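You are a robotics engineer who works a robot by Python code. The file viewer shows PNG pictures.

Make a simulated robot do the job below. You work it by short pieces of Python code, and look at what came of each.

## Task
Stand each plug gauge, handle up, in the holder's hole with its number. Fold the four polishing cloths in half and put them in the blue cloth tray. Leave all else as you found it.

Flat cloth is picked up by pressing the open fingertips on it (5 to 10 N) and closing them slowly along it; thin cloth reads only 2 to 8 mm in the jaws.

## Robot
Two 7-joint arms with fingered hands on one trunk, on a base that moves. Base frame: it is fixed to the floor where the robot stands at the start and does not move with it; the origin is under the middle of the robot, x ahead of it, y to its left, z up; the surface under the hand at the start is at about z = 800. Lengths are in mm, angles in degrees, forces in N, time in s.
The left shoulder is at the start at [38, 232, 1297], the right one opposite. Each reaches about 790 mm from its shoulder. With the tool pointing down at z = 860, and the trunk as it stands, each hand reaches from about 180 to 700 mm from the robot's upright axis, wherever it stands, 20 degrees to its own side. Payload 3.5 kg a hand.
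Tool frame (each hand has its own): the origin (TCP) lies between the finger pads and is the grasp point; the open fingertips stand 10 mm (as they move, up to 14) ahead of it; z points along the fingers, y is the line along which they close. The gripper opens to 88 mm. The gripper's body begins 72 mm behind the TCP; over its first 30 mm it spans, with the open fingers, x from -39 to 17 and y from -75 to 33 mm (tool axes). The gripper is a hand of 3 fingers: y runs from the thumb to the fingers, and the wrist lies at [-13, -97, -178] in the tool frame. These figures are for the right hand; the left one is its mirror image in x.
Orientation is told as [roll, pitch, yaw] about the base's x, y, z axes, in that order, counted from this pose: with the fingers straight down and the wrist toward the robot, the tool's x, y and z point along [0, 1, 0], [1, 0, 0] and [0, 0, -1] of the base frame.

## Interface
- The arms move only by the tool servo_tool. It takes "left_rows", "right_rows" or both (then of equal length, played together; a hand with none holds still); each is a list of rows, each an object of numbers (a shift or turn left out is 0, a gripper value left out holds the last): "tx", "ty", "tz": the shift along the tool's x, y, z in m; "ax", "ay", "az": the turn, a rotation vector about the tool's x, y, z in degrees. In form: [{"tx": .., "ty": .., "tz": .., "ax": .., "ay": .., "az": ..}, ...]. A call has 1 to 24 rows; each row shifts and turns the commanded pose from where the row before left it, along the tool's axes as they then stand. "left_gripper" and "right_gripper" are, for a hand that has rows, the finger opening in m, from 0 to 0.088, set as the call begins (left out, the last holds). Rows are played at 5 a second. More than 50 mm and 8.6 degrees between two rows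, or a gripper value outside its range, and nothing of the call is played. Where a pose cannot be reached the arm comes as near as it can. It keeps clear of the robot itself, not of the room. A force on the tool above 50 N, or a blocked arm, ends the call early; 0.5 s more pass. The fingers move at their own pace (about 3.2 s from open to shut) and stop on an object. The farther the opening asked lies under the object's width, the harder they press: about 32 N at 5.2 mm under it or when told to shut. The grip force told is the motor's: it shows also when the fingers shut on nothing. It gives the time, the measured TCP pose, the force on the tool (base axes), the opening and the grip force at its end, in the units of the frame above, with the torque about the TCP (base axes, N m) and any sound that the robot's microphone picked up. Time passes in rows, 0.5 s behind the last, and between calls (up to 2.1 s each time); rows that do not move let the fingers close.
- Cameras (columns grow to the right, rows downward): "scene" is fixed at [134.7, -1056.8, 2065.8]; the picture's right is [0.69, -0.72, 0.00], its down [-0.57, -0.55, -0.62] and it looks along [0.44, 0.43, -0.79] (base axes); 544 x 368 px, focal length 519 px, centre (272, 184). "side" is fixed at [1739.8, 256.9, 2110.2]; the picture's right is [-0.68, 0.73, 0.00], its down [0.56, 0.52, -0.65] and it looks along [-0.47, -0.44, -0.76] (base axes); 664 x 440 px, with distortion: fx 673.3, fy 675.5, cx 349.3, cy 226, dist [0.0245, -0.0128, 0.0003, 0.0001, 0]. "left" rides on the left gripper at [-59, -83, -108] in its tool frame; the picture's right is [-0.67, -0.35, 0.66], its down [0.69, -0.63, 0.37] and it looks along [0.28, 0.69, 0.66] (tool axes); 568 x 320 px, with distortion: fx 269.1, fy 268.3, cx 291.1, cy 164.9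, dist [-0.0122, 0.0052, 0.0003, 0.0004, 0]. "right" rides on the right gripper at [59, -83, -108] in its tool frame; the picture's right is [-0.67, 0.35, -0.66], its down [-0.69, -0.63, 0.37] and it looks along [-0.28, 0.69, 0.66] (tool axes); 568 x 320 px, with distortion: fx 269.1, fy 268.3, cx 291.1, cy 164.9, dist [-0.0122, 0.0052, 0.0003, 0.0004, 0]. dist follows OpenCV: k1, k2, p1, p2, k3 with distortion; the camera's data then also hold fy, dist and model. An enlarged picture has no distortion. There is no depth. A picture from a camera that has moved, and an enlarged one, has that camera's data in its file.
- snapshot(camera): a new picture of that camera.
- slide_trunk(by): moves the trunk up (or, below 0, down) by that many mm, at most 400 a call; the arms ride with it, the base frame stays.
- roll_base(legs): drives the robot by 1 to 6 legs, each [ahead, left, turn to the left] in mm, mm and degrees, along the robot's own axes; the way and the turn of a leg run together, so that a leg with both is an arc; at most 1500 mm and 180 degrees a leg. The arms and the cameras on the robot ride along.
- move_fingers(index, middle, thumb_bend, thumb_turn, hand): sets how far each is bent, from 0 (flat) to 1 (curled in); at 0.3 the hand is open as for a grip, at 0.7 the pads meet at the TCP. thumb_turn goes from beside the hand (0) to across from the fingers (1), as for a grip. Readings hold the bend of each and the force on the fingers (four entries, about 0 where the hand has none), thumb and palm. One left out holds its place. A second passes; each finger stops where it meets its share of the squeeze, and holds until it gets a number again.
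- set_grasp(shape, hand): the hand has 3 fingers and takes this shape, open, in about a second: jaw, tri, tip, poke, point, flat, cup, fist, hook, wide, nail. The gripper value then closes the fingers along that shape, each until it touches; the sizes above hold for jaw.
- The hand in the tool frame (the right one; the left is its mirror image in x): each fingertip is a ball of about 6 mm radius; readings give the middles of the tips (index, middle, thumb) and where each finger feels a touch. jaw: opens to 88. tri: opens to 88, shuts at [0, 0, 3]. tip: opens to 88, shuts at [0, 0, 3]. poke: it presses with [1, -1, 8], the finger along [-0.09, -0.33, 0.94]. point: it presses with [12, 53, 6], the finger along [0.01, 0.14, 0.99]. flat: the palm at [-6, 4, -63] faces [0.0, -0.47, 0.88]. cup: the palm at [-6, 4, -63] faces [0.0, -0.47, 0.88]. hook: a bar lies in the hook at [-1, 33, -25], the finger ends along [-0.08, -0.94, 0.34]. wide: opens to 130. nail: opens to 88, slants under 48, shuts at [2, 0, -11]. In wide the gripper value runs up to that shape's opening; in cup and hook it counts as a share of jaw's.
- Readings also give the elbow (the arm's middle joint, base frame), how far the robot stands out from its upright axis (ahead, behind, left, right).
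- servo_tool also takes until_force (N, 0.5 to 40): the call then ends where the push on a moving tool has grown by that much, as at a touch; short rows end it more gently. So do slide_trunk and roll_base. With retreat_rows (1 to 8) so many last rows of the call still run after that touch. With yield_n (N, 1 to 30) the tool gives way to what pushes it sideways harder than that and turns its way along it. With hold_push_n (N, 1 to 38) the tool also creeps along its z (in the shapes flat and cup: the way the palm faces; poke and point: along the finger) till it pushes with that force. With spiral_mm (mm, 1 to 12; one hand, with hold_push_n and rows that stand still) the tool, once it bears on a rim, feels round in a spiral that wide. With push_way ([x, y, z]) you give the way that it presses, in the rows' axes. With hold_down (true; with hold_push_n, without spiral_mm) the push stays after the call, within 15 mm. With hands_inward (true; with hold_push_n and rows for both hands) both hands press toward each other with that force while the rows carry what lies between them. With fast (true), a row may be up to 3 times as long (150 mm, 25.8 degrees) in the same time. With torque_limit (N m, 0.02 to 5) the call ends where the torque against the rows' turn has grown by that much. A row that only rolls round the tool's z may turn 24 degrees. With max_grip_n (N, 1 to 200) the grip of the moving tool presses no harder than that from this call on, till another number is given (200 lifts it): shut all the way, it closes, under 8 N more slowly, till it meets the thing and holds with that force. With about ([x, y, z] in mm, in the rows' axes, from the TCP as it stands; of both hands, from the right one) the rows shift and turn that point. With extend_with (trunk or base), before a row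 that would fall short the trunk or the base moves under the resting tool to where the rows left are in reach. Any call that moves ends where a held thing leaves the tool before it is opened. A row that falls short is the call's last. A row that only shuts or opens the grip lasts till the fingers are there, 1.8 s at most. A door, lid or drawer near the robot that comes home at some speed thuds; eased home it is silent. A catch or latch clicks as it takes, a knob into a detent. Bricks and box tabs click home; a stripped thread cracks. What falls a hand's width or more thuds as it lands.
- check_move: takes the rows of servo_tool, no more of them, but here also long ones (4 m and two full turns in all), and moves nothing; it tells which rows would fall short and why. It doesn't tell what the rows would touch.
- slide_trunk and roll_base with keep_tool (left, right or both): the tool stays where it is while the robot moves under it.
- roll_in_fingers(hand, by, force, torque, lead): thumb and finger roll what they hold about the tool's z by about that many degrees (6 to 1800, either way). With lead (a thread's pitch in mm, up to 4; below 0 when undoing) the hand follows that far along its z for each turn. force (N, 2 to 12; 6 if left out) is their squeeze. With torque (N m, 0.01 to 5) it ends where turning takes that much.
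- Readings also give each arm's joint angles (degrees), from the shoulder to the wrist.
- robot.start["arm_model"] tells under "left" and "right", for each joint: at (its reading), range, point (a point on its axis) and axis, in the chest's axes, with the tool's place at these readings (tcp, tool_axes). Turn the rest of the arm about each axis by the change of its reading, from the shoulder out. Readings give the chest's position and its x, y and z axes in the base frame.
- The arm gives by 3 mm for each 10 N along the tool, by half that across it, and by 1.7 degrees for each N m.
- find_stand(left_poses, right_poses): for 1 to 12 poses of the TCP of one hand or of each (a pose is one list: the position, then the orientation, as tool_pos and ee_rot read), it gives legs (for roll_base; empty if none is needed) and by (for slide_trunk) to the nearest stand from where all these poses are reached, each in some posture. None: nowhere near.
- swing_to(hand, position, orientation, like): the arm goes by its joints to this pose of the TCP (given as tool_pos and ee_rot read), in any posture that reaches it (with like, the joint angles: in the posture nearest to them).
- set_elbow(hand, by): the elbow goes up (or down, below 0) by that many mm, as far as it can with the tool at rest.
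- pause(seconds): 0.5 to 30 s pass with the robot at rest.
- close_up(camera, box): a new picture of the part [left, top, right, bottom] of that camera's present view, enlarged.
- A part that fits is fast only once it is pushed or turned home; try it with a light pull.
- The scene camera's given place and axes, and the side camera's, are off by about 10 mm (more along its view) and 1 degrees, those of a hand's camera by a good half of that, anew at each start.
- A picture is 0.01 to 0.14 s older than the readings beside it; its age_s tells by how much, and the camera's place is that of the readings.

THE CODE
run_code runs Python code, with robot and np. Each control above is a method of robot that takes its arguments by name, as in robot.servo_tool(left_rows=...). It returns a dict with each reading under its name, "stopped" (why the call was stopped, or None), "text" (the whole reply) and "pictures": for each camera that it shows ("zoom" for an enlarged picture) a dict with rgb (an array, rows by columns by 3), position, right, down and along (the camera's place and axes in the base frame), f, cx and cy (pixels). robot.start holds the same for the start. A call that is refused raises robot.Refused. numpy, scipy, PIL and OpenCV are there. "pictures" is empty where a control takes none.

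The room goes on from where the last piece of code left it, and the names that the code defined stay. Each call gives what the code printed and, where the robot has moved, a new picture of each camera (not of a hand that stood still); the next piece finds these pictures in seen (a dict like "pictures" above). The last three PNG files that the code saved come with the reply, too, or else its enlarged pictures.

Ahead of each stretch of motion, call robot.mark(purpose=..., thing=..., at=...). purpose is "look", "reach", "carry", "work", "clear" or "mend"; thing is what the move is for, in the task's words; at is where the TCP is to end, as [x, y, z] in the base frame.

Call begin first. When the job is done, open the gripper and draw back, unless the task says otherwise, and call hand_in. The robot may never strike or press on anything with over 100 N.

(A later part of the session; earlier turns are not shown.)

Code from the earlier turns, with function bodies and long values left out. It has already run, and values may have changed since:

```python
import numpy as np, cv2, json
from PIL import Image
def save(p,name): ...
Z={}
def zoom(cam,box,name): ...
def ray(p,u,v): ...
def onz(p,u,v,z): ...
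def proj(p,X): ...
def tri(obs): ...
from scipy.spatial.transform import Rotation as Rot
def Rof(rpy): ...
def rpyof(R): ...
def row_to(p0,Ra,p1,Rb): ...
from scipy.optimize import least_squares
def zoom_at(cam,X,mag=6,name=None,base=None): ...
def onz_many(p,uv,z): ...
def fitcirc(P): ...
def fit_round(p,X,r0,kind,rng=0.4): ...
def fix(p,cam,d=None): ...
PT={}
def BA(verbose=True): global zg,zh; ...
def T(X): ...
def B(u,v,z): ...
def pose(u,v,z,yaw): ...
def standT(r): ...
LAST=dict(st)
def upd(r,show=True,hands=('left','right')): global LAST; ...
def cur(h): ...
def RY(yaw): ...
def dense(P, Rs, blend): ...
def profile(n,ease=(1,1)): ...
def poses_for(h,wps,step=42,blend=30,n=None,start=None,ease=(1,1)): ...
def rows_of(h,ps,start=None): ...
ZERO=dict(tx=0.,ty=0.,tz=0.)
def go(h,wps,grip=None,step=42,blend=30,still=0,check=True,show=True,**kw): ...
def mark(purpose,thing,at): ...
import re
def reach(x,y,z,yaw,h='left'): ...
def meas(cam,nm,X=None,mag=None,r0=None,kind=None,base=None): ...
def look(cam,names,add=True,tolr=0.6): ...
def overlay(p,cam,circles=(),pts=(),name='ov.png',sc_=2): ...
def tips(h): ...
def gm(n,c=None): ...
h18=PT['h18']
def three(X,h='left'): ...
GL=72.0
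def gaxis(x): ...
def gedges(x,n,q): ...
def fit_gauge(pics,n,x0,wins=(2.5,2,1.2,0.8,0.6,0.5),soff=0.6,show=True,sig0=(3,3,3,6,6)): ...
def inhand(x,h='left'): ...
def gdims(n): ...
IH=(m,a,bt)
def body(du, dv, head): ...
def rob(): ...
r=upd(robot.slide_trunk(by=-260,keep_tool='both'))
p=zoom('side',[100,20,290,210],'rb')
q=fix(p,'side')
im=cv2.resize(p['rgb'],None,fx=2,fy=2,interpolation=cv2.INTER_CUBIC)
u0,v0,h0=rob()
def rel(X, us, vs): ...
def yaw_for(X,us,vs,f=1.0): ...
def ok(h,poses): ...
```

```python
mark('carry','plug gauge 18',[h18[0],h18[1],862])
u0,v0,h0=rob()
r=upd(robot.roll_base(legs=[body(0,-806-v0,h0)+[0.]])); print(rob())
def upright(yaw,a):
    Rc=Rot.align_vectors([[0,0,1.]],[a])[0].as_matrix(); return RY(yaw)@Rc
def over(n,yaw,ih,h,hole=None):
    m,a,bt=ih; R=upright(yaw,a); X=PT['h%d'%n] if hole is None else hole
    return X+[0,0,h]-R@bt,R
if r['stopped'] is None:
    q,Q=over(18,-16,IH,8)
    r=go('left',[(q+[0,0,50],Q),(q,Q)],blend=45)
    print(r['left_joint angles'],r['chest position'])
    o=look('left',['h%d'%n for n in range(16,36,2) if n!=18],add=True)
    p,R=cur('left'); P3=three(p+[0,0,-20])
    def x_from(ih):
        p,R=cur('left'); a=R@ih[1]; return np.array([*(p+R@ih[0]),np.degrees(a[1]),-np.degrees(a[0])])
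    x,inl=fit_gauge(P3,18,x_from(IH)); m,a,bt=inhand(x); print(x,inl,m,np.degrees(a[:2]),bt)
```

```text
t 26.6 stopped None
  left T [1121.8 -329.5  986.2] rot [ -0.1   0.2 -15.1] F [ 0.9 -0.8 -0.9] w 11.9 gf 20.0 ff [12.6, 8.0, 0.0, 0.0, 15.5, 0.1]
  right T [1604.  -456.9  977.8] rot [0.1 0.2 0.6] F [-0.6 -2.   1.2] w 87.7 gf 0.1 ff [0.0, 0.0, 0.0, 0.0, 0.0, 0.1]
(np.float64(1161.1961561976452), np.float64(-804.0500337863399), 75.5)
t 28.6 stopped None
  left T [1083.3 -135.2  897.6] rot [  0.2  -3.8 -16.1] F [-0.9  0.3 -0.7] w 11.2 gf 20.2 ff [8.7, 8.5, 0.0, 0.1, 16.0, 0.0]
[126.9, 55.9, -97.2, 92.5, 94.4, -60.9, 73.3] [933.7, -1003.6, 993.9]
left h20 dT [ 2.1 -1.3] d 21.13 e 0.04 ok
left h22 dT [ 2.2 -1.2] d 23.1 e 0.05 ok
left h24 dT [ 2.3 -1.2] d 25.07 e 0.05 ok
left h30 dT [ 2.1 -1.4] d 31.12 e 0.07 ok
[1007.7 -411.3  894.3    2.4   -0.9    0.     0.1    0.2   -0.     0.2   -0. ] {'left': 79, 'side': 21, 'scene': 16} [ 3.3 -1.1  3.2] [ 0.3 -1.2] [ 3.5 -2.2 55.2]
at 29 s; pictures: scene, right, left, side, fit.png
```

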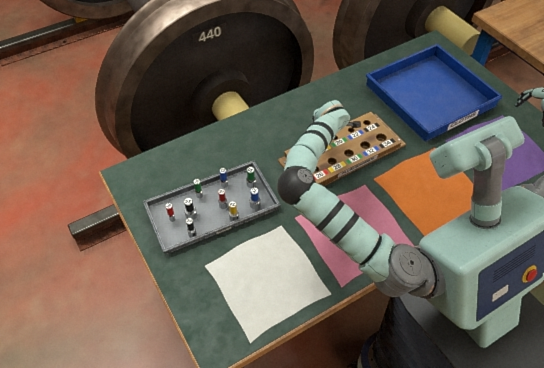

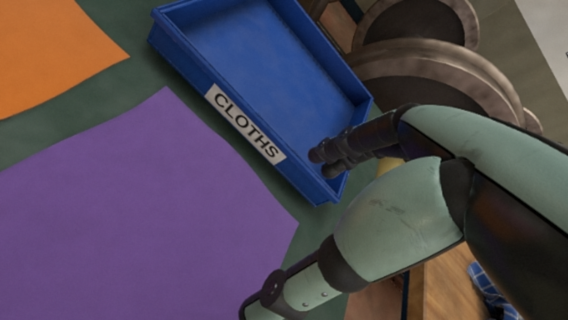

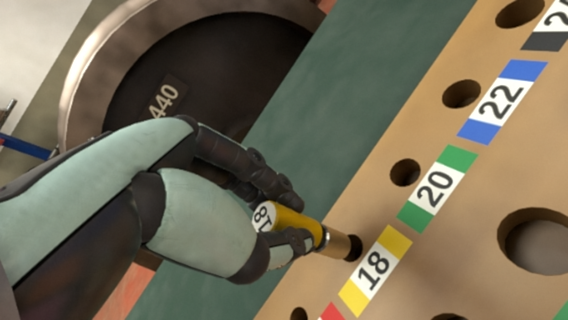

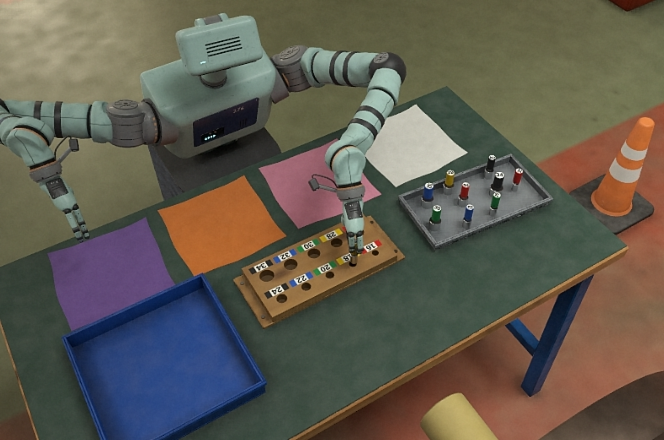

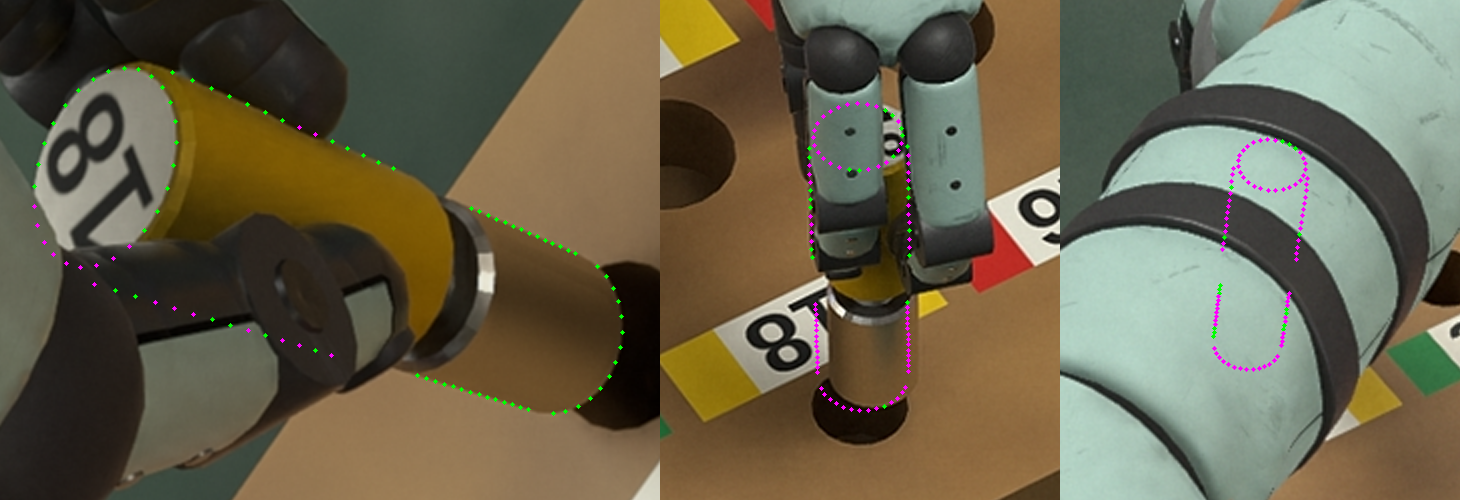

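```python
s=BA()
for n in (16,18,24,34): print(n,T(PT['h%d'%n]),T(PT['g%d'%n]))
def holder_offset(out,cam='left'):
    nms=list(out)
    def res(d):
        r=[]
        for nm in nms:
            m=out[nm]; q=fix(m['p'],cam); c=onz(q,*m['uv'],PT[nm][2]+d[2]); dist=np.linalg.norm(c-q['position'])
            r+=list((c-PT[nm]-d)[:2]/(0.15*dist/170))
        return np.concatenate([r,d/[3,3,1.0]])
    s=least_squares(res,np.zeros(3)); return s.x,np.abs(s.fun[:-3]).max()
d,e=holder_offset(o); print('holder offset',T(d),e)
P2={c:P3[c] for c in ('left','side')}
x,inl=fit_gauge(P2,18,x_from(IH),wins=(3,2.5,2,1.2,.8,.6,.5),soff=1.0); m,a,bt=inhand(x); print(x,inl,m,np.degrees(a[:2]),bt)
top,ax=gaxis(x); bot=top+ax*GL; print('bottom-hole',T(bot-PT['h18']-d),'tilt',np.degrees(T(ax)[:2]))
q=fix(P2['side'],'side'); k=q['f']/((bot-q['position'])@q['along']); print('side view says',T(onz(q,*(proj(q,bot)[0]+x[7:9]*k),bot[2]+0)-PT['h18']))
```

```text
cost 12.161046549610425 zg 878.1580884228852 zh 832.5849030453393
scene [-0.08, 6.72, -15.27, -0.87, -0.29, 0.04]
side [1.31, -10.81, -1.36, 0.24, 0.08, -0.15]
left [1.95, -2.16, 0.02, 0.62, 0.71, -0.27]
right [-5.2, 0.29, 4.99, 0.01, -0.52, 0.3]
16 [1018.3 -133.5  832.6] [ 571.5 -135.   878.2]
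18 [1082.3 -133.7  832.6] [543.8 -79.7 878.1]
24 [1274.4 -134.3  832.6] [ 599.2 -210.7  878.2]
34 [1274.3 -210.3  832.6] [ 624.9 -149.3  878.1]
holder offset [ 0. -0. -0.] 0.11202401451591044
[1007.5 -411.1  895.3    3.3   -0.8    0.9   -0.    -0.4    0.4] {'left': 74, 'side': 40} [ 3.6 -0.9  2.3] [ 0.8 -0.6] [ 4.3 -1.4 54.2]
bottom-hole [-2.7  1.8 10.8] tilt [-0.1  3.4]
side view says [-2.1  2.  10.8]
at 29 s; pictures: fit.png
```

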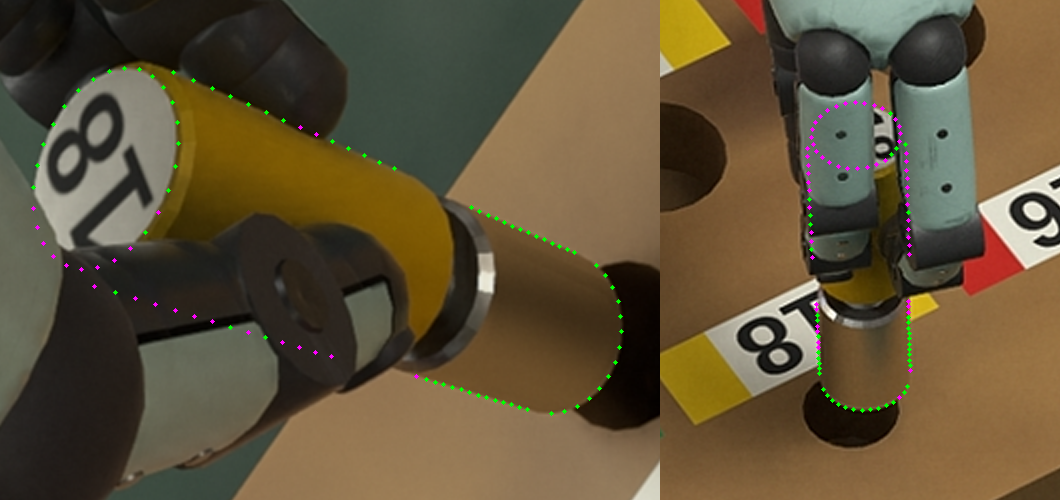

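```python
IH=(m,a,bt)
def measure(n,ih,wins=(3,2.5,2,1.2,.8,.6,.5),cams=('left','side')):
    p,R=cur('left'); pics={}
    for cam in cams:
        b=fix(robot.snapshot(camera=cam)['pictures'][cam],cam); pics[cam]=zoom_at(cam,p+R@[3,0,25],mag=(2.6 if cam=='left' else 6),base=b)
    x,inl=fit_gauge(pics,n,x_from(ih),wins=wins,soff=0.7); ih=inhand(x); top,ax=gaxis(x); bot=top+ax*GL
    print('inl',inl,'offs',x[5:],'inhand',ih[0],np.degrees(ih[1][:2]),'| bottom-hole',T(bot-PT['h%d'%n]),'tilt',np.degrees(T(ax)[:2]))
    return ih,bot,ax,inl
q,Q=over(18,-16,IH,3)
r=go('left',[(q,Q)],step=10)
o=look('left',['h%d'%n for n in range(16,36,2) if n!=18],add=False); d,e=holder_offset(o); print(T(d),e)
IH,bot,ax,inl=measure(18,IH)
```

```text
t 29.6 stopped None
  left T [1085.6 -133.9  889.7] rot [ -0.7  -0.5 -16.1] F [ 1.4  0.1 -0.8] w 10.9 gf 20.2 ff [8.8, 9.0, 0.0, 0.0, 16.2, 0.0]
left h20 dT [0.2 0. ] d 21.15 e 0.05 ok
left h22 dT [0.1 0.1] d 23.12 e 0.05 ok
left h30 dT [0.2 0.1] d 31.11 e 0.07 ok
[ 0.2  0.1 -0.1] 0.16145650087518962
inl {'left': 72, 'side': 33} offs [-0.   0.7  0.   1.3] inhand [3.7 0.7 4. ] [-0.1 -1.6] | bottom-hole [0.4 0.2 1.1] tilt [ 0.5 -1.3]
at 30 s; pictures: scene, left, side, fit.png
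```

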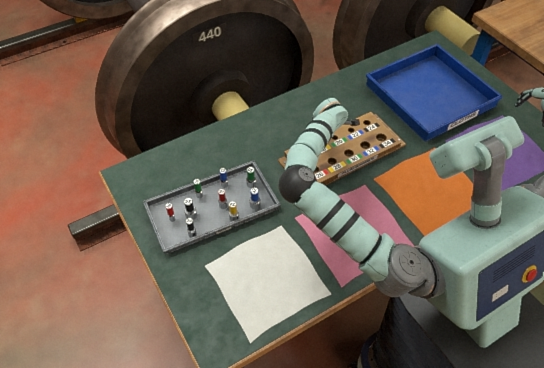

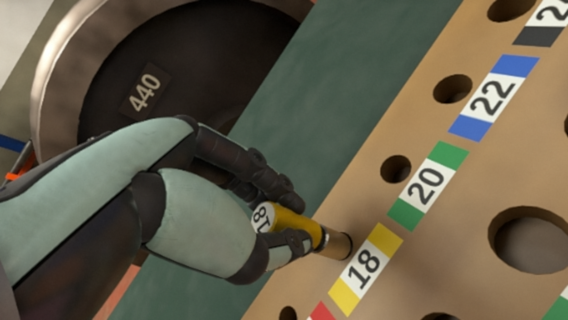

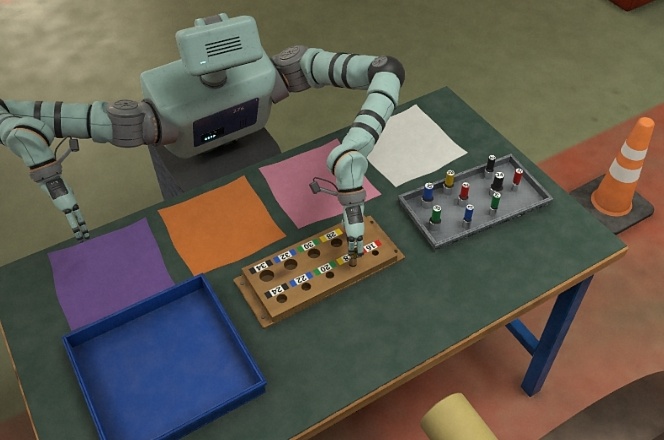

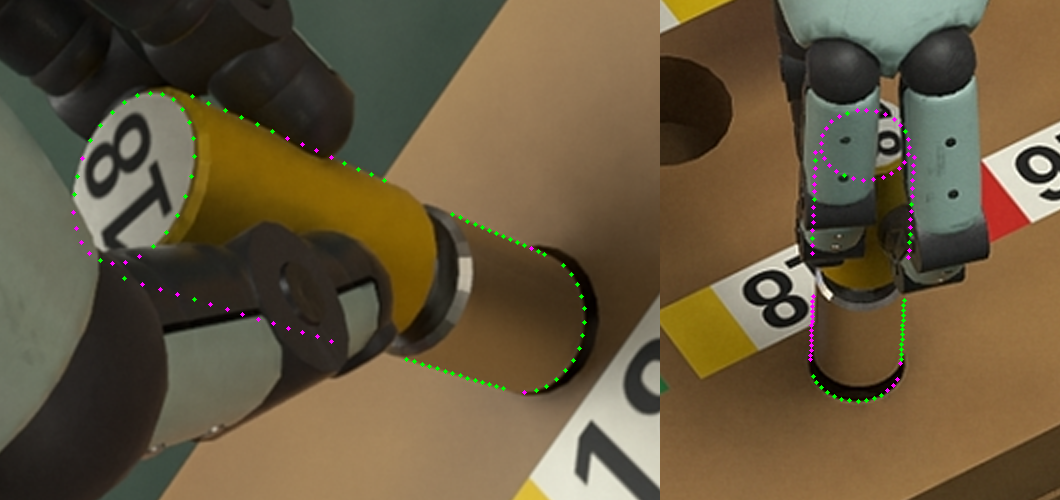

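```python
p,R=cur('left')
r=go('left',[(p+[0,0,-34],R)],step=5,until_force=7)
print(r['text'].split('right_tool_pos')[0])
p,R=cur('left'); P3=three(p+[0,0,-20])
for cam,k in zip(['left','side'],'ab'): save(P3[cam],k+'.png')
```

```text
t 31.7 stopped stopped in row 8 (left hand): the force on the tool changed by as much as was asked; the commanded pose now lies on the row's line, as far along as the tool got
  left T [1086.2 -133.9  866.3] rot [ -0.7  -0.6 -16.1] F [1.  2.  2.3] w 10.9 gf 19.8 ff [9.6, 9.0, 0.1, 0.0, 16.2, 0.0]
time: 31.7
left_tool_pos: [1014.0, -411.8, 866.3]
left_ee_rot: [-0.7, -0.6, 58.8]
left_wrist_force: [1.5, 1.7, 2.3]
left_wrist_torque: [-0.35, 0.36, -0.09]
left_grip_width: 10.9
left_gripper_force: 19.8
left_shape: jaw
left_bend: [0.69, 0.66, 0.64, 1.0]
left_finger forces: [9.6, 9.0, 0.1, 0.0, 16.2, 0.0]
left_fingertips: [[-6.7, 8.5, 2.9], [9.2, 12.1, 2.4], [-1.4, -12.7, 1.8]]
left_touch: [[-4.7, 6.0, 2.5], [7.3, 8.6, 2.4], [0.2, -8.9, 2.2]]
left_joint angles: [123.6, 53.6, -97.1, 89.9, 95.5, -60.1, 71.5]
left_elbow: [688.0, -602.0, 1097.0]
at 32 s; pictures: scene, left, side, a.png, b.png
```

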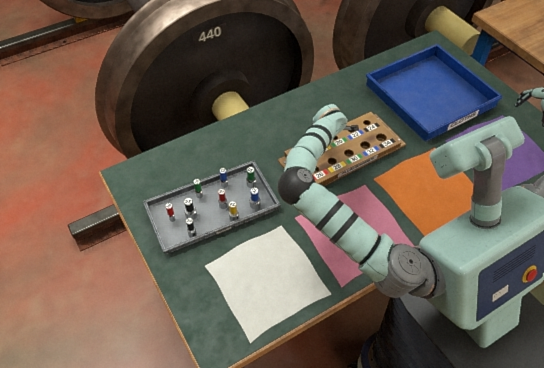

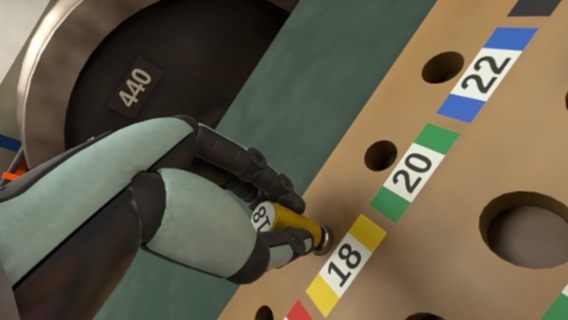

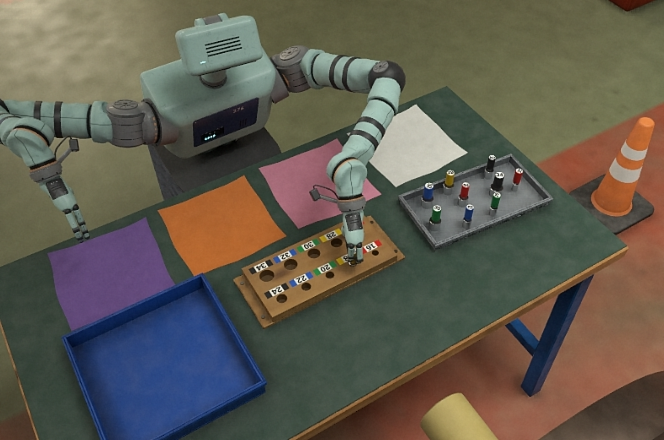

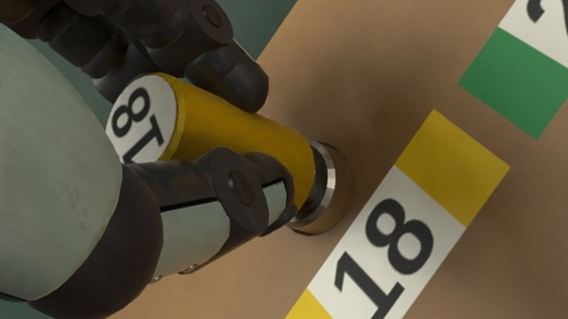

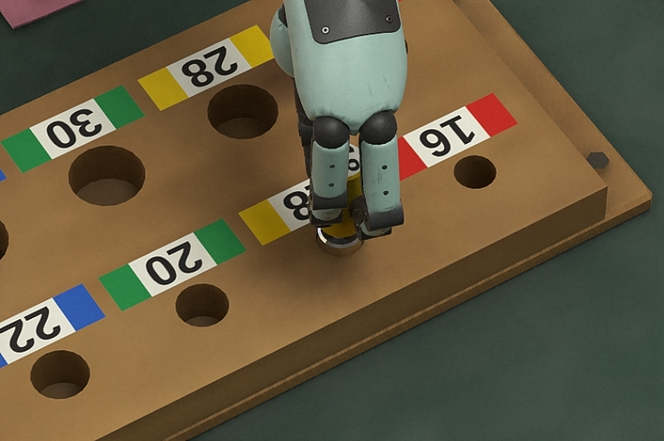

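```python
US,VS,_=rob()
def gyaw(n): return float(yaw_for(PT['g%d'%n],US,VS))
def hyaw(n): return float(yaw_for(PT['h%d'%n],US,VS))
def grasp_pose(n):
    R=RY(gyaw(n)); g=PT['g%d'%n]; return np.array([g[0],g[1],861.5])-R@[3.0,-0.3,0],R
def release_to(n_old,n,stop_above=None):
    p,R=cur('left'); q,Q=grasp_pose(n); op=38 if max(n,n_old)<28 else 42
    mark('clear','plug gauge %d'%n_old,p+[0,0,55])
    r=upd(robot.servo_tool(left_rows=[ZERO],left_gripper=op/1000),show=False)
    mark('reach','plug gauge %d'%n,q)
    hi=935
    wps=[(np.array([p[0],p[1],hi]),R),(np.array([q[0],q[1],hi]),Q),(q+[0,0,stop_above or 0],Q)]
    return go('left',wps,step=44,blend=[38,38 if not stop_above else 30])
r=release_to(18,16,stop_above=38)
o=look('left',['g%d'%n for n in range(16,36,2) if n!=18])
m_=meas('side','g18',X=PT['h18']+[0,0,52]); print('18 seated',T(m_['c']-PT['h18']),m_['r'],m_['e'])
```

```text
t 37.5 stopped None
  left T [ 573.3 -136.5  899. ] rot [ 0.2 -0.1 34.5] F [0.3 1.  0.9] w 37.7 gf 0.1 ff [0.0, 0.1, 0.0, 0.1, 0.0, 0.0]
left g16 dT [1.1 0.4] d 17.04 e 0.0 ok
left g20 dT [1.1 0.5] d 17.08 e 0.0 ok
left g34 dT [1.1 0.4] d 21.99 e 0.01 ok
18 seated [ 0.4  0.7 52. ] 8.538953147966568 0.039310326117149685
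at 37 s; pictures: scene, left, side, 351_zoom.png, 352_zoom.png, 354_zoom.png
```

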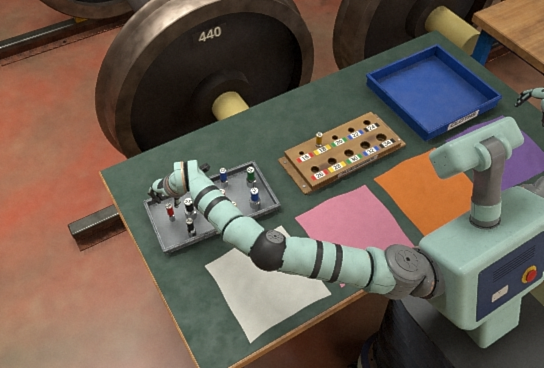

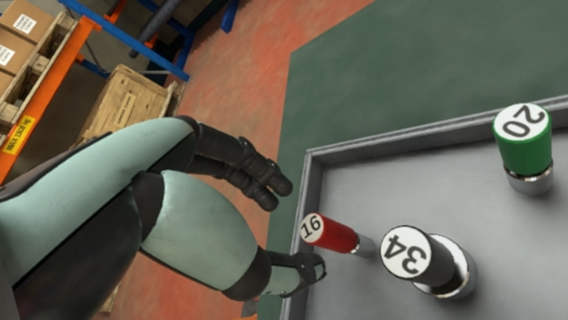

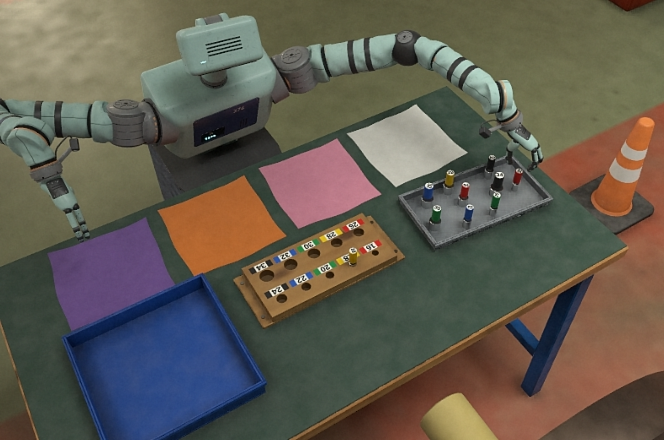

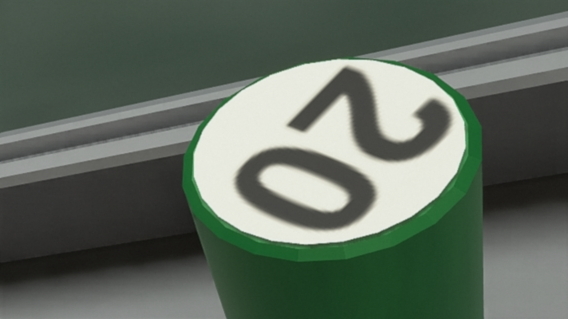

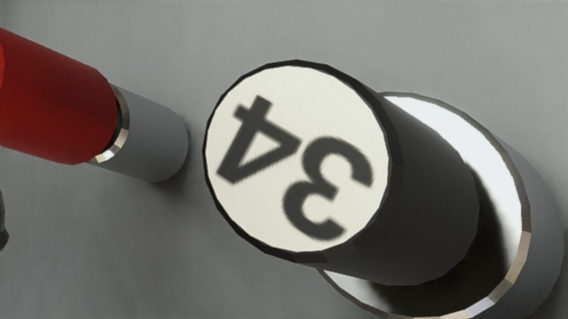

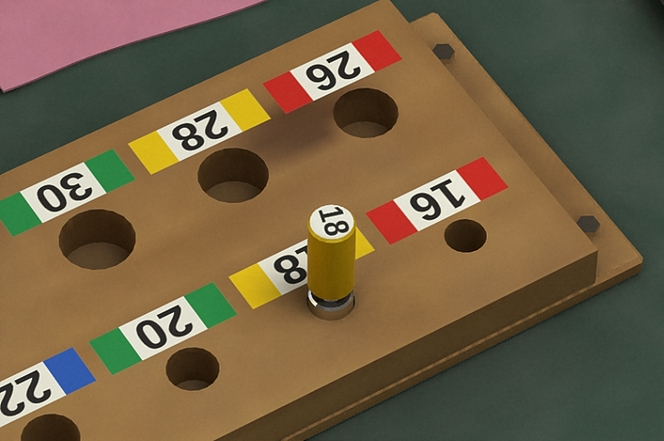

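```python
GOFF=B(1.1,0.4,0)
def grasp_pose(n):
    R=RY(gyaw(n)); g=PT['g%d'%n]+GOFF; return np.array([g[0],g[1],861.5])-R@[3.0,-0.3,0],R
def nominal(mz):
    a=np.array([0,-np.radians(1.5),1.]); a/=np.linalg.norm(a); m=np.array([3.3,-0.3,mz]); return m,a,m+a*(GL-20)
def grip_and_bring(n):
    global IH
    r=upd(robot.servo_tool(left_rows=[ZERO]*2,left_gripper=0.0,max_grip_n=20),hands=('left',))
    print(r.get('left_touch'))
    if r['left_grip_width']<7 or r['left_grip_width']>24 or r['left_finger forces'][4]<3: raise RuntimeError('no grip')
    p,R=cur('left'); IH=nominal(p[2]-(zg-20))
    q,Q=over(n,hyaw(n),IH,8); mark('carry','plug gauge %d'%n,q-[0,0,28])
    hi=965
    r=go('left',[(np.array([p[0],p[1],hi]),R),(np.array([q[0],q[1],hi]),Q),(q,Q)],step=42,blend=[32,32])
    return r
def survey(n):
    global IH,HD
    free=[k for k in range(16,36,2) if k!=n and k not in DONE]
    o=look('left',['h%d'%k for k in free],add=False); HD=np.zeros(3)
    if o: HD,e=holder_offset(o); print('holder',T(HD),e)
    IH,bot,ax,inl=measure(n,IH)
    return inl
def measure(n,ih,wins=(3,2.5,2,1.2,.8,.6,.5),cams=('left','side')):
    p,R=cur('left'); pics={}
    for cam in cams:
        b=fix(robot.snapshot(camera=cam)['pictures'][cam],cam); pics[cam]=zoom_at(cam,p+R@[3,0,25],mag=(2.6 if cam=='left' else 6),base=b)
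    x,inl=fit_gauge(pics,n,x_from(ih),wins=wins,soff=0.5,sig0=(2,2,0.7,4,4)); ih=inhand(x); top,ax=gaxis(x); bot=top+ax*GL
    print('inl',inl,'offs',x[5:],'inhand',ih[0],np.degrees(ih[1][:2]),'| bottom-hole',T(bot-PT['h%d'%n]),'tilt',np.degrees(T(ax)[:2]))
    return ih,bot,ax,inl
DONE=[18]
q,Q=grasp_pose(16); r=go('left',[(q+[0,0,15],Q),(q,Q)],step=14,blend=8)
r=grip_and_bring(16); survey(16)
```

```text
t 38.5 stopped None
  left T [ 574.9 -132.3  861. ] rot [-0.2 -0.1 33.9] F [-0.1 -0.9  1. ] w 37.7 gf 0.1 ff [0.0, 0.1, 0.0, 0.0, 0.1, 0.0]
t 41.0 stopped None
  left T [ 574.9 -132.6  861.6] rot [-0.2 -0.1 34. ] F [-0.5 -2.   1.3] w 11.2 gf 14.1 ff [6.4, 8.3, 0.0, 0.0, 10.5, 0.1]
[[-1.7, 2.6, 3.2], [8.0, 9.2, 3.3], [1.2, -9.0, 1.7]]
t 42.3 stopped stopped in row 5 (left hand): the held thing left the tool; the commanded pose is now the measured one
  left T [ 643.7 -132.7  966.2] rot [-0.1 -0.3 27.3] F [-1.5  1.   0.3] w 0.0 gf 1.2 ff [0.0, 0.0, 0.1, 0.1, 0.0, 0.1]
inl {'left': 14, 'side': 17} offs [ 0.3 -0.3  0.1 -0.6] inhand [ 3.3 -0.9  2.6] [ 1.9 -3.5] | bottom-hole [-377.3   -4.9   79.1] tilt [-0.2 -3.7]
at 42 s; pictures: scene, left, side, fit.png
```

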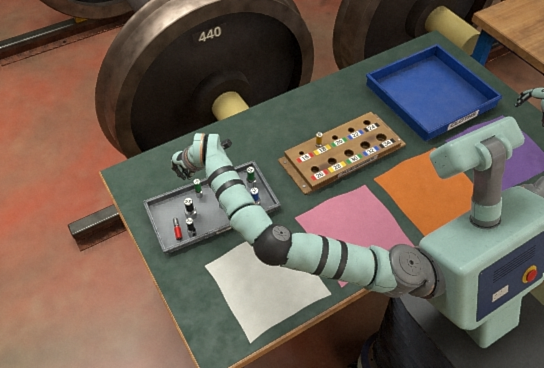

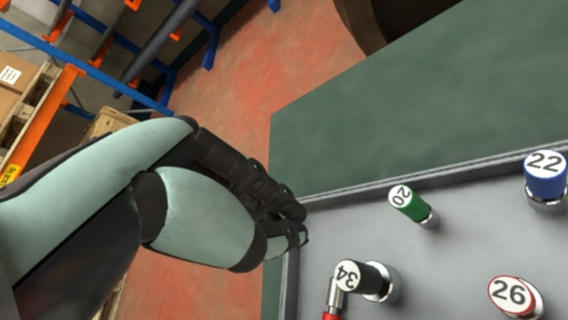

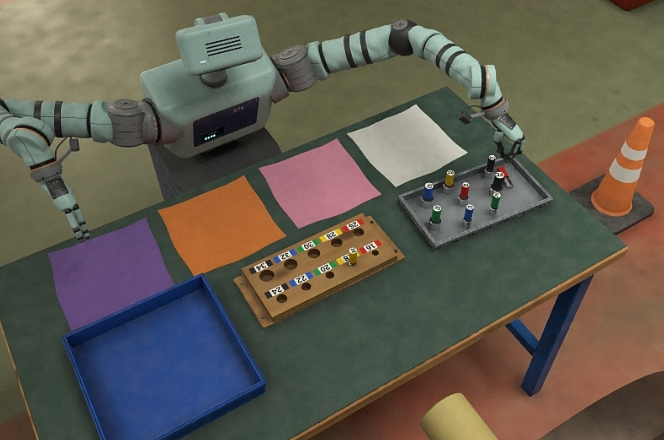

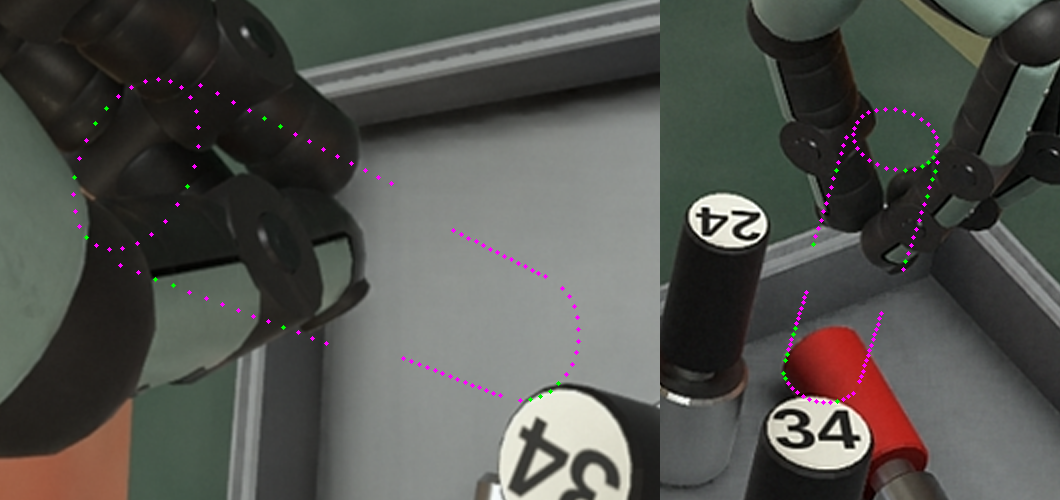

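```python
print(LAST['text'][:300])
for cam in ('side','scene'):
    o=look(cam,['g%d'%n for n in range(20,36,2)],add=False)
X=B(575,-170,815)
for cam,k,mag in [('scene','a',6),('side','b',6),('left','c',2)]:
    b=fix(robot.snapshot(camera=cam)['pictures'][cam],cam); Z[k]=zoom_at(cam,X,mag=mag,base=b); overlay(Z[k],cam,name=k+'.png')
```

```text
time: 42.3
left_tool_pos: [587.0, -295.6, 966.2]
left_ee_rot: [-0.1, -0.3, 102.2]
left_wrist_force: [-1.2, 1.4, 0.3]
left_wrist_torque: [-0.08, -0.03, -0.12]
left_grip_width: 0.0
left_gripper_force: 1.2
left_shape: jaw
left_bend: [0.7, 0.71, 0.69, 1.0]
left_finger forces: [0.0, 0.0, 0.1, 0.1, 0.0, 0
side g20 dT [0.  0.1] d 17.08 e 0.04 ok
side g22 dT [-0.   0.1] d 17.11 e 0.04 ok
side g24 dT [-0.  -0.1] d 17.12 e 0.04 ok
side g26 dT [0.1 0.1] d 17.09 e 0.04 ok
side g28 dT [ 0.1 -0.2] d 18.13 e 0.05 ok
side g30 dT [-0.  -0.1] d 19.41 e 0.05 ok
side g32 dT [ 0.  -0.2] d 20.75 e 0.05 ok
side g34 dT [-0.  -0.1] d 21.99 e 0.05 ok
scene g20 dT [ 0. -0.] d 17.41 e 0.04 ok
scene g22 dT [-3.9  4. ] d 18.28 e 0.61 BAD
scene g24 dT [ 0. -0.] d 17.33 e 0.04 ok
scene g26 dT [ 0.4 -2.8] d 27.45 e 0.65 BAD
scene g28 dT [ 0.7 -4.9] d 29.3 e 0.58 BAD
scene g30 dT [-0.  0.] d 19.8 e 0.05 ok
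scene g32 dT [0.  0.1] d 21.0 e 0.05 ok
scene g34 dT [-0.  -0.1] d 22.13 e 0.0 ok
at 42 s; pictures: a.png, b.png, c.png
```

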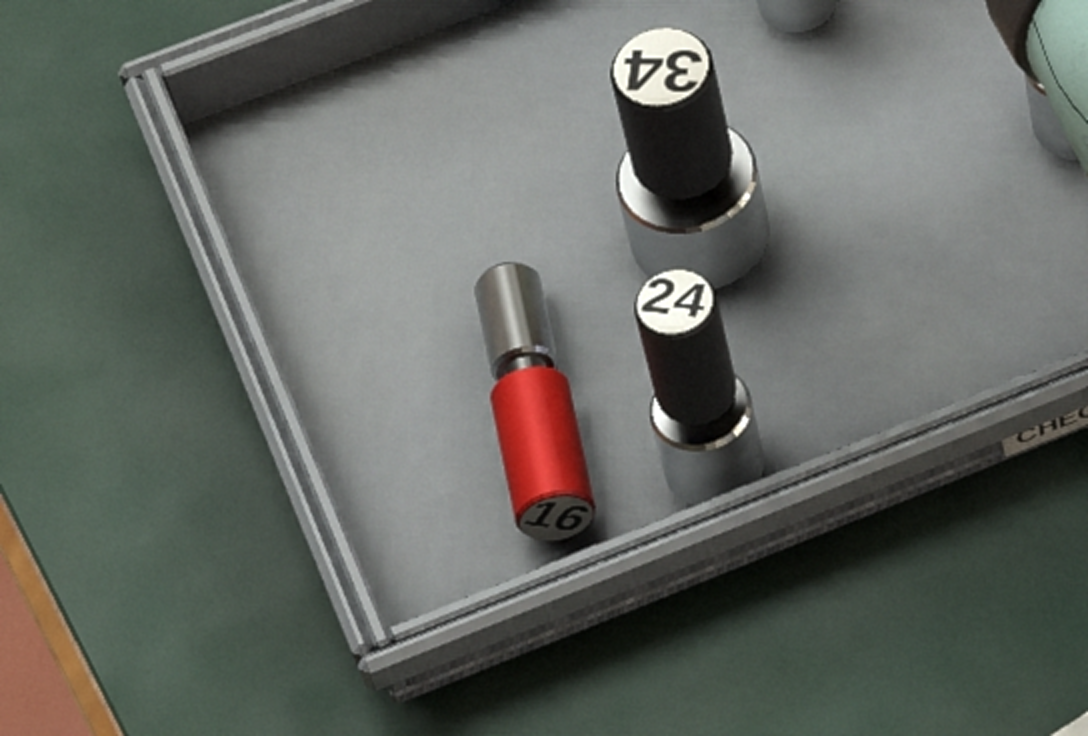

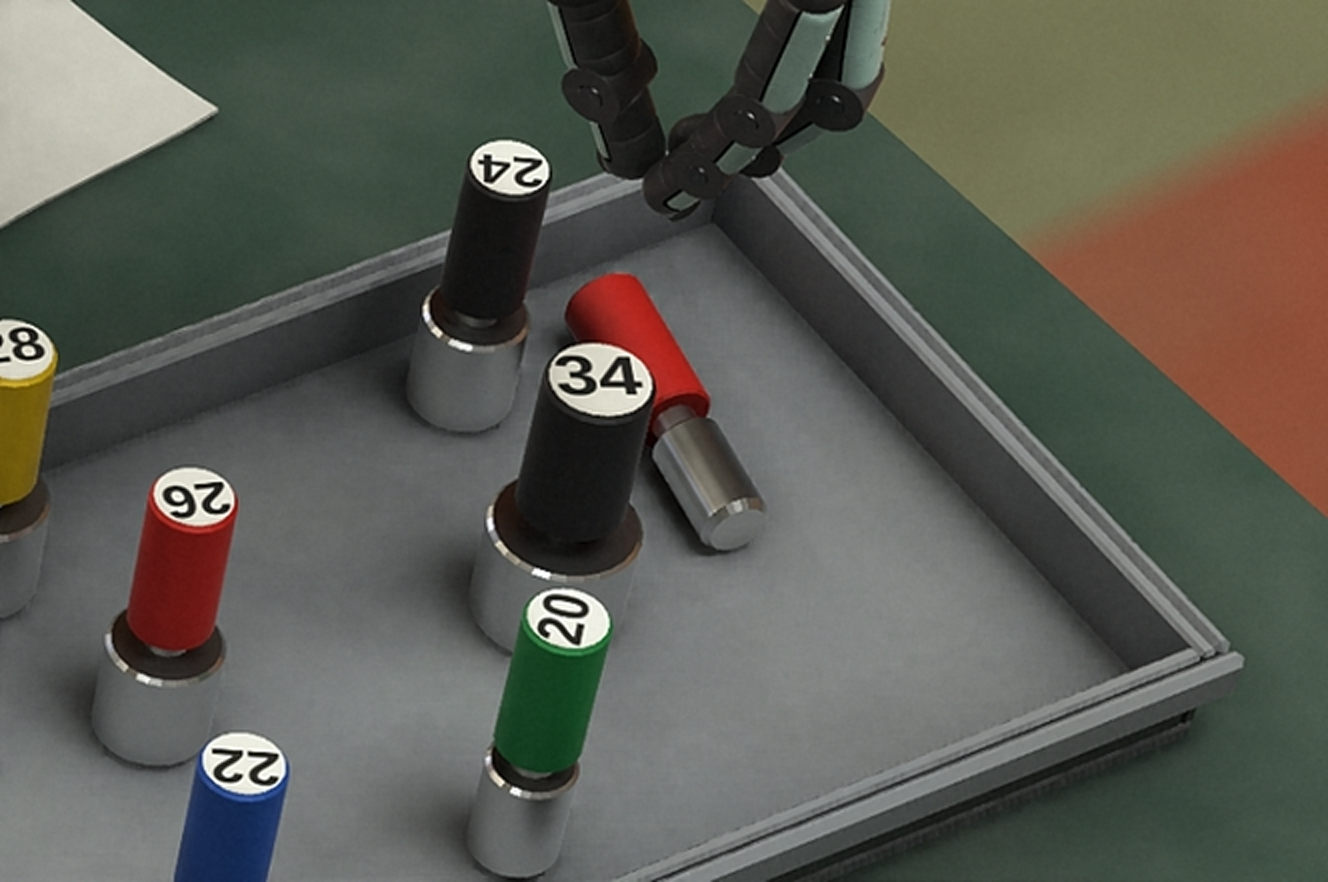

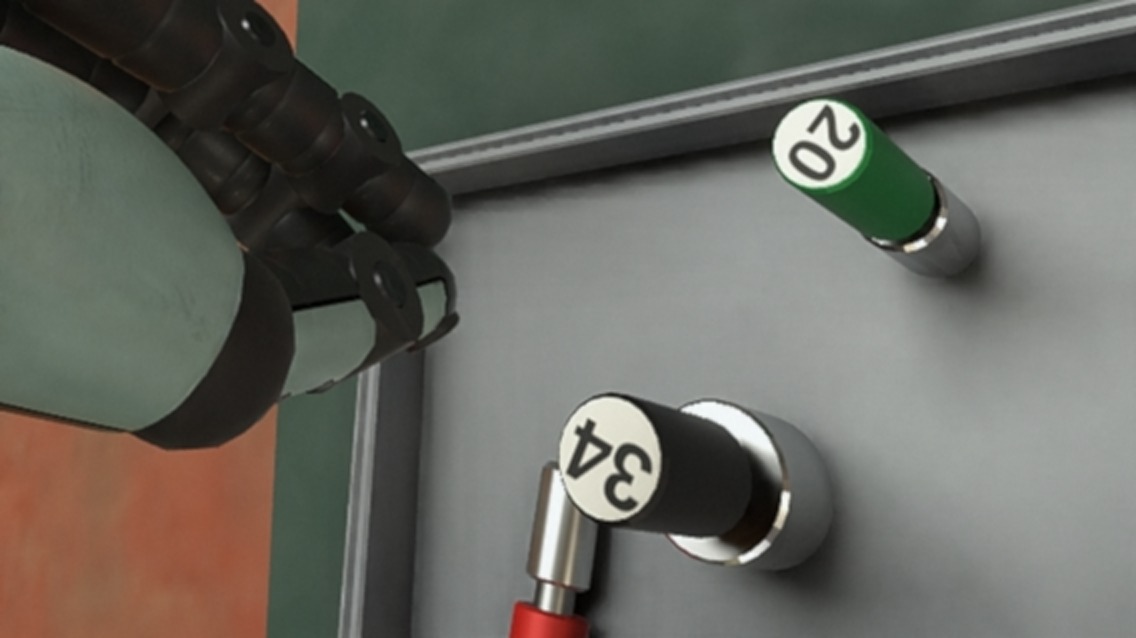

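```python
GX=0.5
def grasp_pose(n):
    R=RY(gyaw(n)); g=PT['g%d'%n]+GOFF; return np.array([g[0],g[1],861.5])-R@[GX,-0.3,0],R
p,R=cur('left'); q,Q=grasp_pose(20)
mark('reach','plug gauge 20',q)
r=go('left',[(q+[0,0,75],Q),(q+[0,0,30],Q)],grip=38,step=20,blend=30)
o=look('left',['g20','g22','g26'],add=False)
if 'g20' in o: GOFF=o['g20']['c']-PT['g20']; GOFF[2]=0
q,Q=grasp_pose(20)
r=go('left',[(q+[0,0,15],Q),(q,Q)],step=14,blend=8)
print(r['left_fingertips'])
r=upd(robot.servo_tool(left_rows=[ZERO]*2,left_gripper=0.012,max_grip_n=14),hands=('left',))
print(r['left_fingertips'],r.get('left_touch'))
IH=nominal(cur('left')[0][2]-(zg-20)); IH=(IH[0]-[2.5,0,0],IH[1],IH[2]-[2.5,0,0])
ih,bot,ax,inl=measure(20,IH)
```

```text
t 44.1 stopped None
  left T [677.8 -97.2 890.9] rot [ 0.2  0.  24.3] F [-0.8 -0.6  2.1] w 37.1 gf 0.1 ff [0.0, 0.0, 0.0, 0.0, 0.0, 0.0]
left g20 dT [-0.8 -1.2] d 20.85 e 0.63 BAD
left g22 dT [0.8 0.2] d 17.06 e 0.01 ok
t 45.0 stopped None
  left T [678.1 -97.8 861.2] rot [-0.2 -0.2 23.7] F [1.9 2.6 1.7] w 37.1 gf 0.0 ff [0.0, 0.0, 0.0, 0.1, 0.0, 0.0]
[[-5.3, 25.2, 2.6], [8.7, 25.8, 3.2], [0.0, -25.7, 2.1]]
t 46.7 stopped None
  left T [678.1 -97.8 861.7] rot [-0.2 -0.2 23.8] F [1.9 2.4 1.8] w 15.6 gf 9.3 ff [4.9, 2.0, 0.0, 0.0, 6.9, 0.0]
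[[-4.6, 12.3, 2.6], [8.7, 12.3, 3.1], [-0.3, -13.3, 2.3]] [[-3.6, 9.1, 3.2], [6.4, 9.8, 3.1], [0.5, -8.3, 2.2]]
inl {'left': 82, 'side': 77} offs [ 0.3 -0.4  0.2 -0.4] inhand [2.2 0.9 3.8] [ 0.2 -1.4] | bottom-hole [-470.2   35.1  -26.7] tilt [ 0.5 -1. ]
at 47 s; pictures: scene, left, side, fit.png
```

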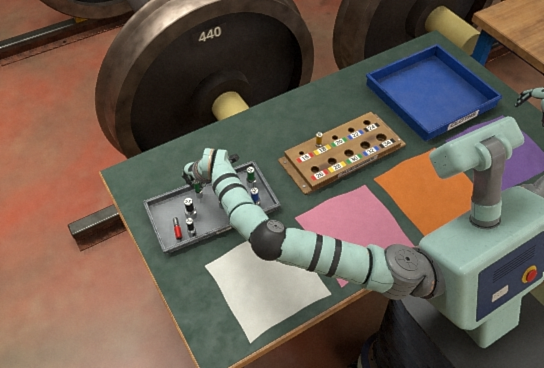

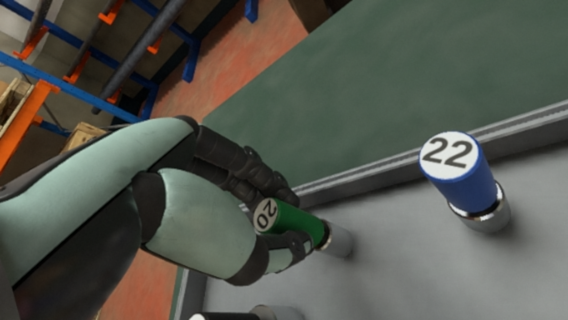

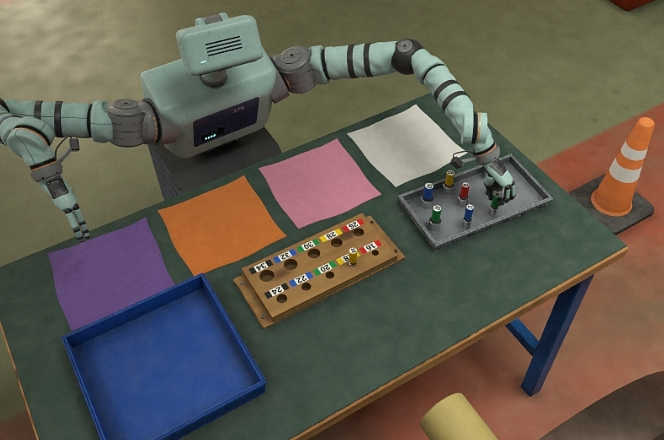

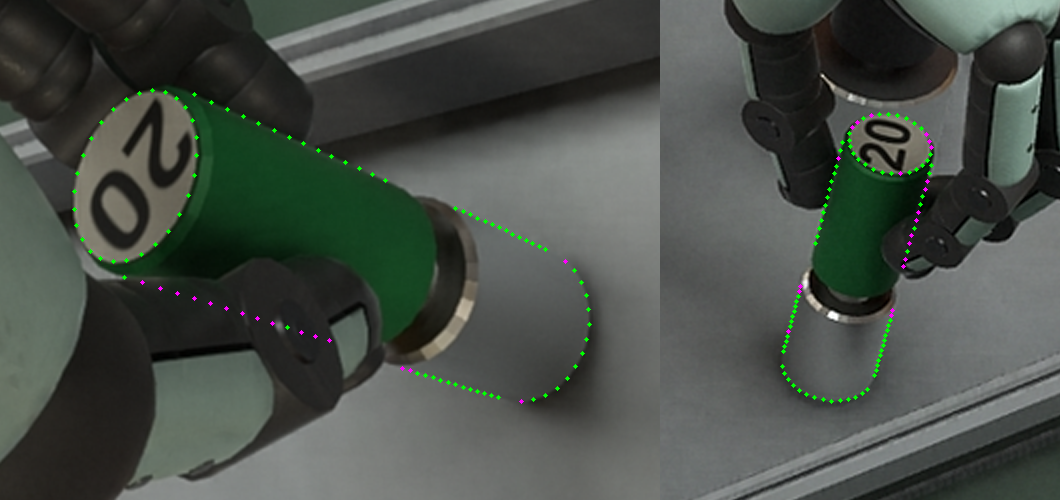

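```python
def grip_state():
    r=LAST; t=r.get('left_touch'); print('  tips',r['left_fingertips'],'touch',t)
    ff=r['left_finger forces']; tp=np.array(r['left_fingertips'])
    return r['stopped'] is None and ff[0]>0.5 and ff[1]>0.5 and ff[4]>3 and abs(tp[0,1]-tp[1,1])<3
def bring(n,ih):
    global IH
    IH=ih; p,R=cur('left')
    q,Q=over(n,hyaw(n),IH,8); mark('carry','plug gauge %d'%n,q-[0,0,28]); hi=968
    r=go('left',[(p+[0,0,18],R)],step=9)
    if not grip_state(): raise RuntimeError('uneven grip')
    p,R=cur('left')
    r=go('left',[(np.array([p[0],p[1],hi]),R),(np.array([q[0],q[1],hi]),Q),(q,Q)],step=40,blend=[30,30])
    if not grip_state(): raise RuntimeError('uneven grip')
bring(20,ih); survey(20)
```

```text
t 47.8 stopped None
  left T [677.8 -97.2 879.4] rot [-0.2 -0.2 23.8] F [-0.7  1.5 -1.5] w 14.3 gf 13.8 ff [7.2, 2.8, 0.1, 0.0, 10.7, 0.1]
  tips [[-6.4, 12.0, 3.2], [9.8, 11.6, 3.0], [-0.2, -12.0, 2.5]] touch [[-4.1, 9.4, 3.2], [7.5, 7.9, 1.7], [1.0, -7.8, 1.4]]
t 52.5 stopped None
  left T [1147.7 -135.8  897.1] rot [ -0.1  -1.2 -22.4] F [ 0.1  0.9 -0.5] w 13.3 gf 7.8 ff [4.6, 2.6, 0.1, 0.1, 6.3, 0.0]
  tips [[-5.8, 12.1, 3.0], [8.9, 10.8, 2.7], [-1.1, -13.2, 2.3]] touch [[-4.0, 8.4, 2.2], [6.1, 8.1, 2.1], [-0.8, -9.0, 1.7]]
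left h22 dT [ 0.  -0.1] d 23.12 e 0.05 ok
left h24 dT [-0. -0.] d 25.1 e 0.05 ok
left h32 dT [ 0.  -0.1] d 33.12 e 0.07 ok
holder [ 0.  -0.1  0. ] 0.16389406558150274
inl {'left': 84, 'side': 47} offs [ 0.1 -0.  -0.1 -0.3] inhand [ 0.8 -0.1  4.3] [-0.  -1.4] | bottom-hole [ 0.6 -1.8  8.3] tilt [ 0.  -0.3]
at 53 s; pictures: scene, left, side, fit.png
```

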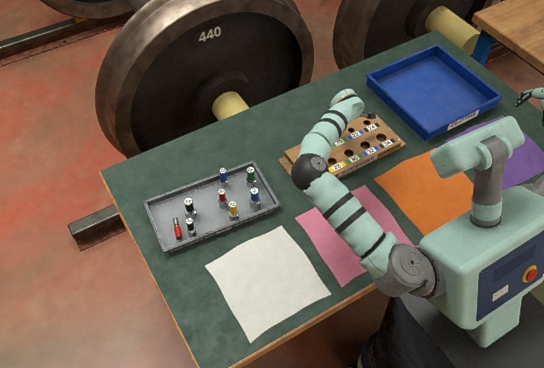

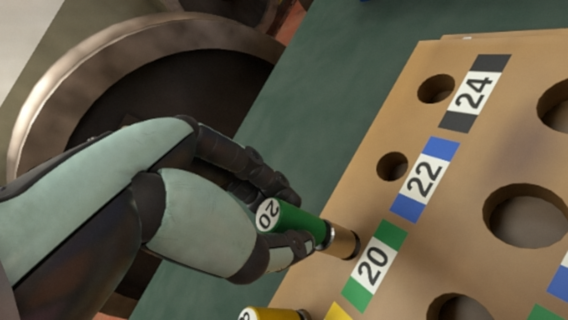

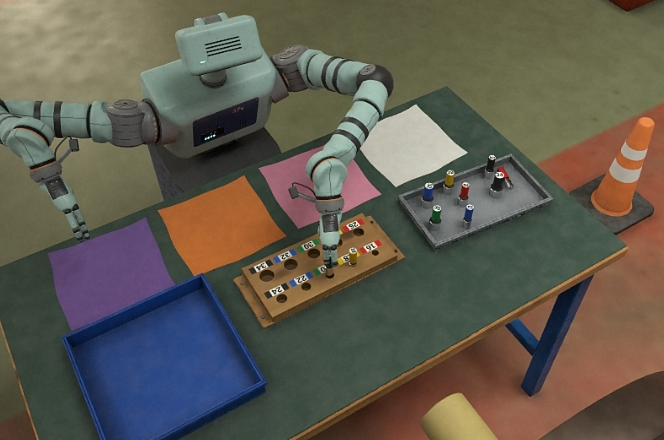

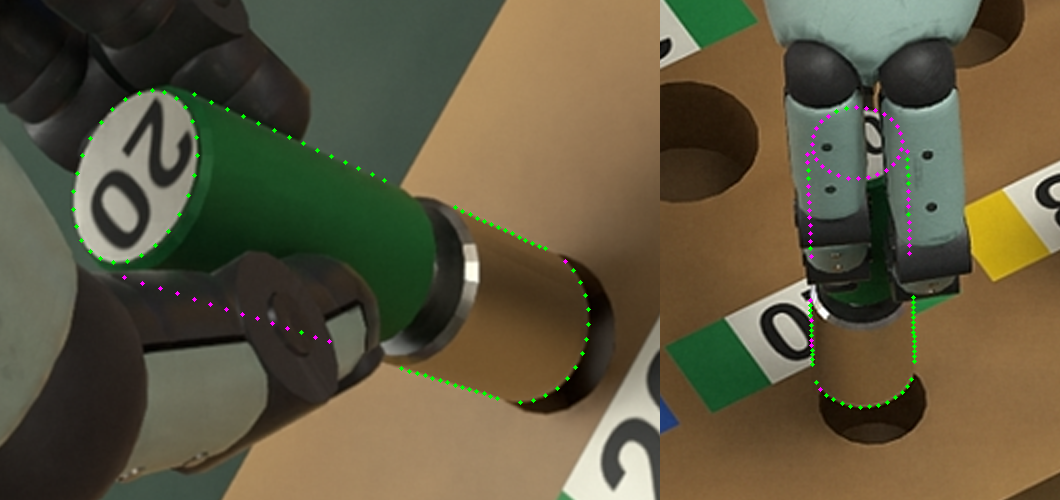

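```python
def insert(n,yaw=None):
    yaw=hyaw(n) if yaw is None else yaw
    hole=PT['h%d'%n]+HD*[1,1,0]
    q,Q=over(n,yaw,IH,2.5,hole); q2=q+[0,0,-24.5]
    ps=poses_for('left',[(q,Q)],n=2)+poses_for('left',[(q2,Q)],n=6,start=(q,Q),ease=(0,1))
    r=upd(robot.servo_tool(left_rows=rows_of('left',ps),until_force=7),hands=('left',))
    p,R=cur('left'); dep=hole[2]-(p+R@IH[2])[2]; print('depth by tool',round(dep,1))
    b=fix(robot.snapshot(camera='left')['pictures']['left'],'left'); save(zoom_at('left',p+R@[3,0,25],mag=2.6,base=b),'ins.png')
    return dep
dep=insert(20)
```

```text
t 54.5 stopped None
  left T [1147.  -134.2  867.4] rot [ -0.2  -1.6 -21.9] F [-0.3  1.2  1.3] w 13.3 gf 8.1 ff [4.8, 2.7, 0.0, 0.1, 6.4, 0.1]
depth by tool 21.4
at 54 s; pictures: scene, left, side, ins.png
```

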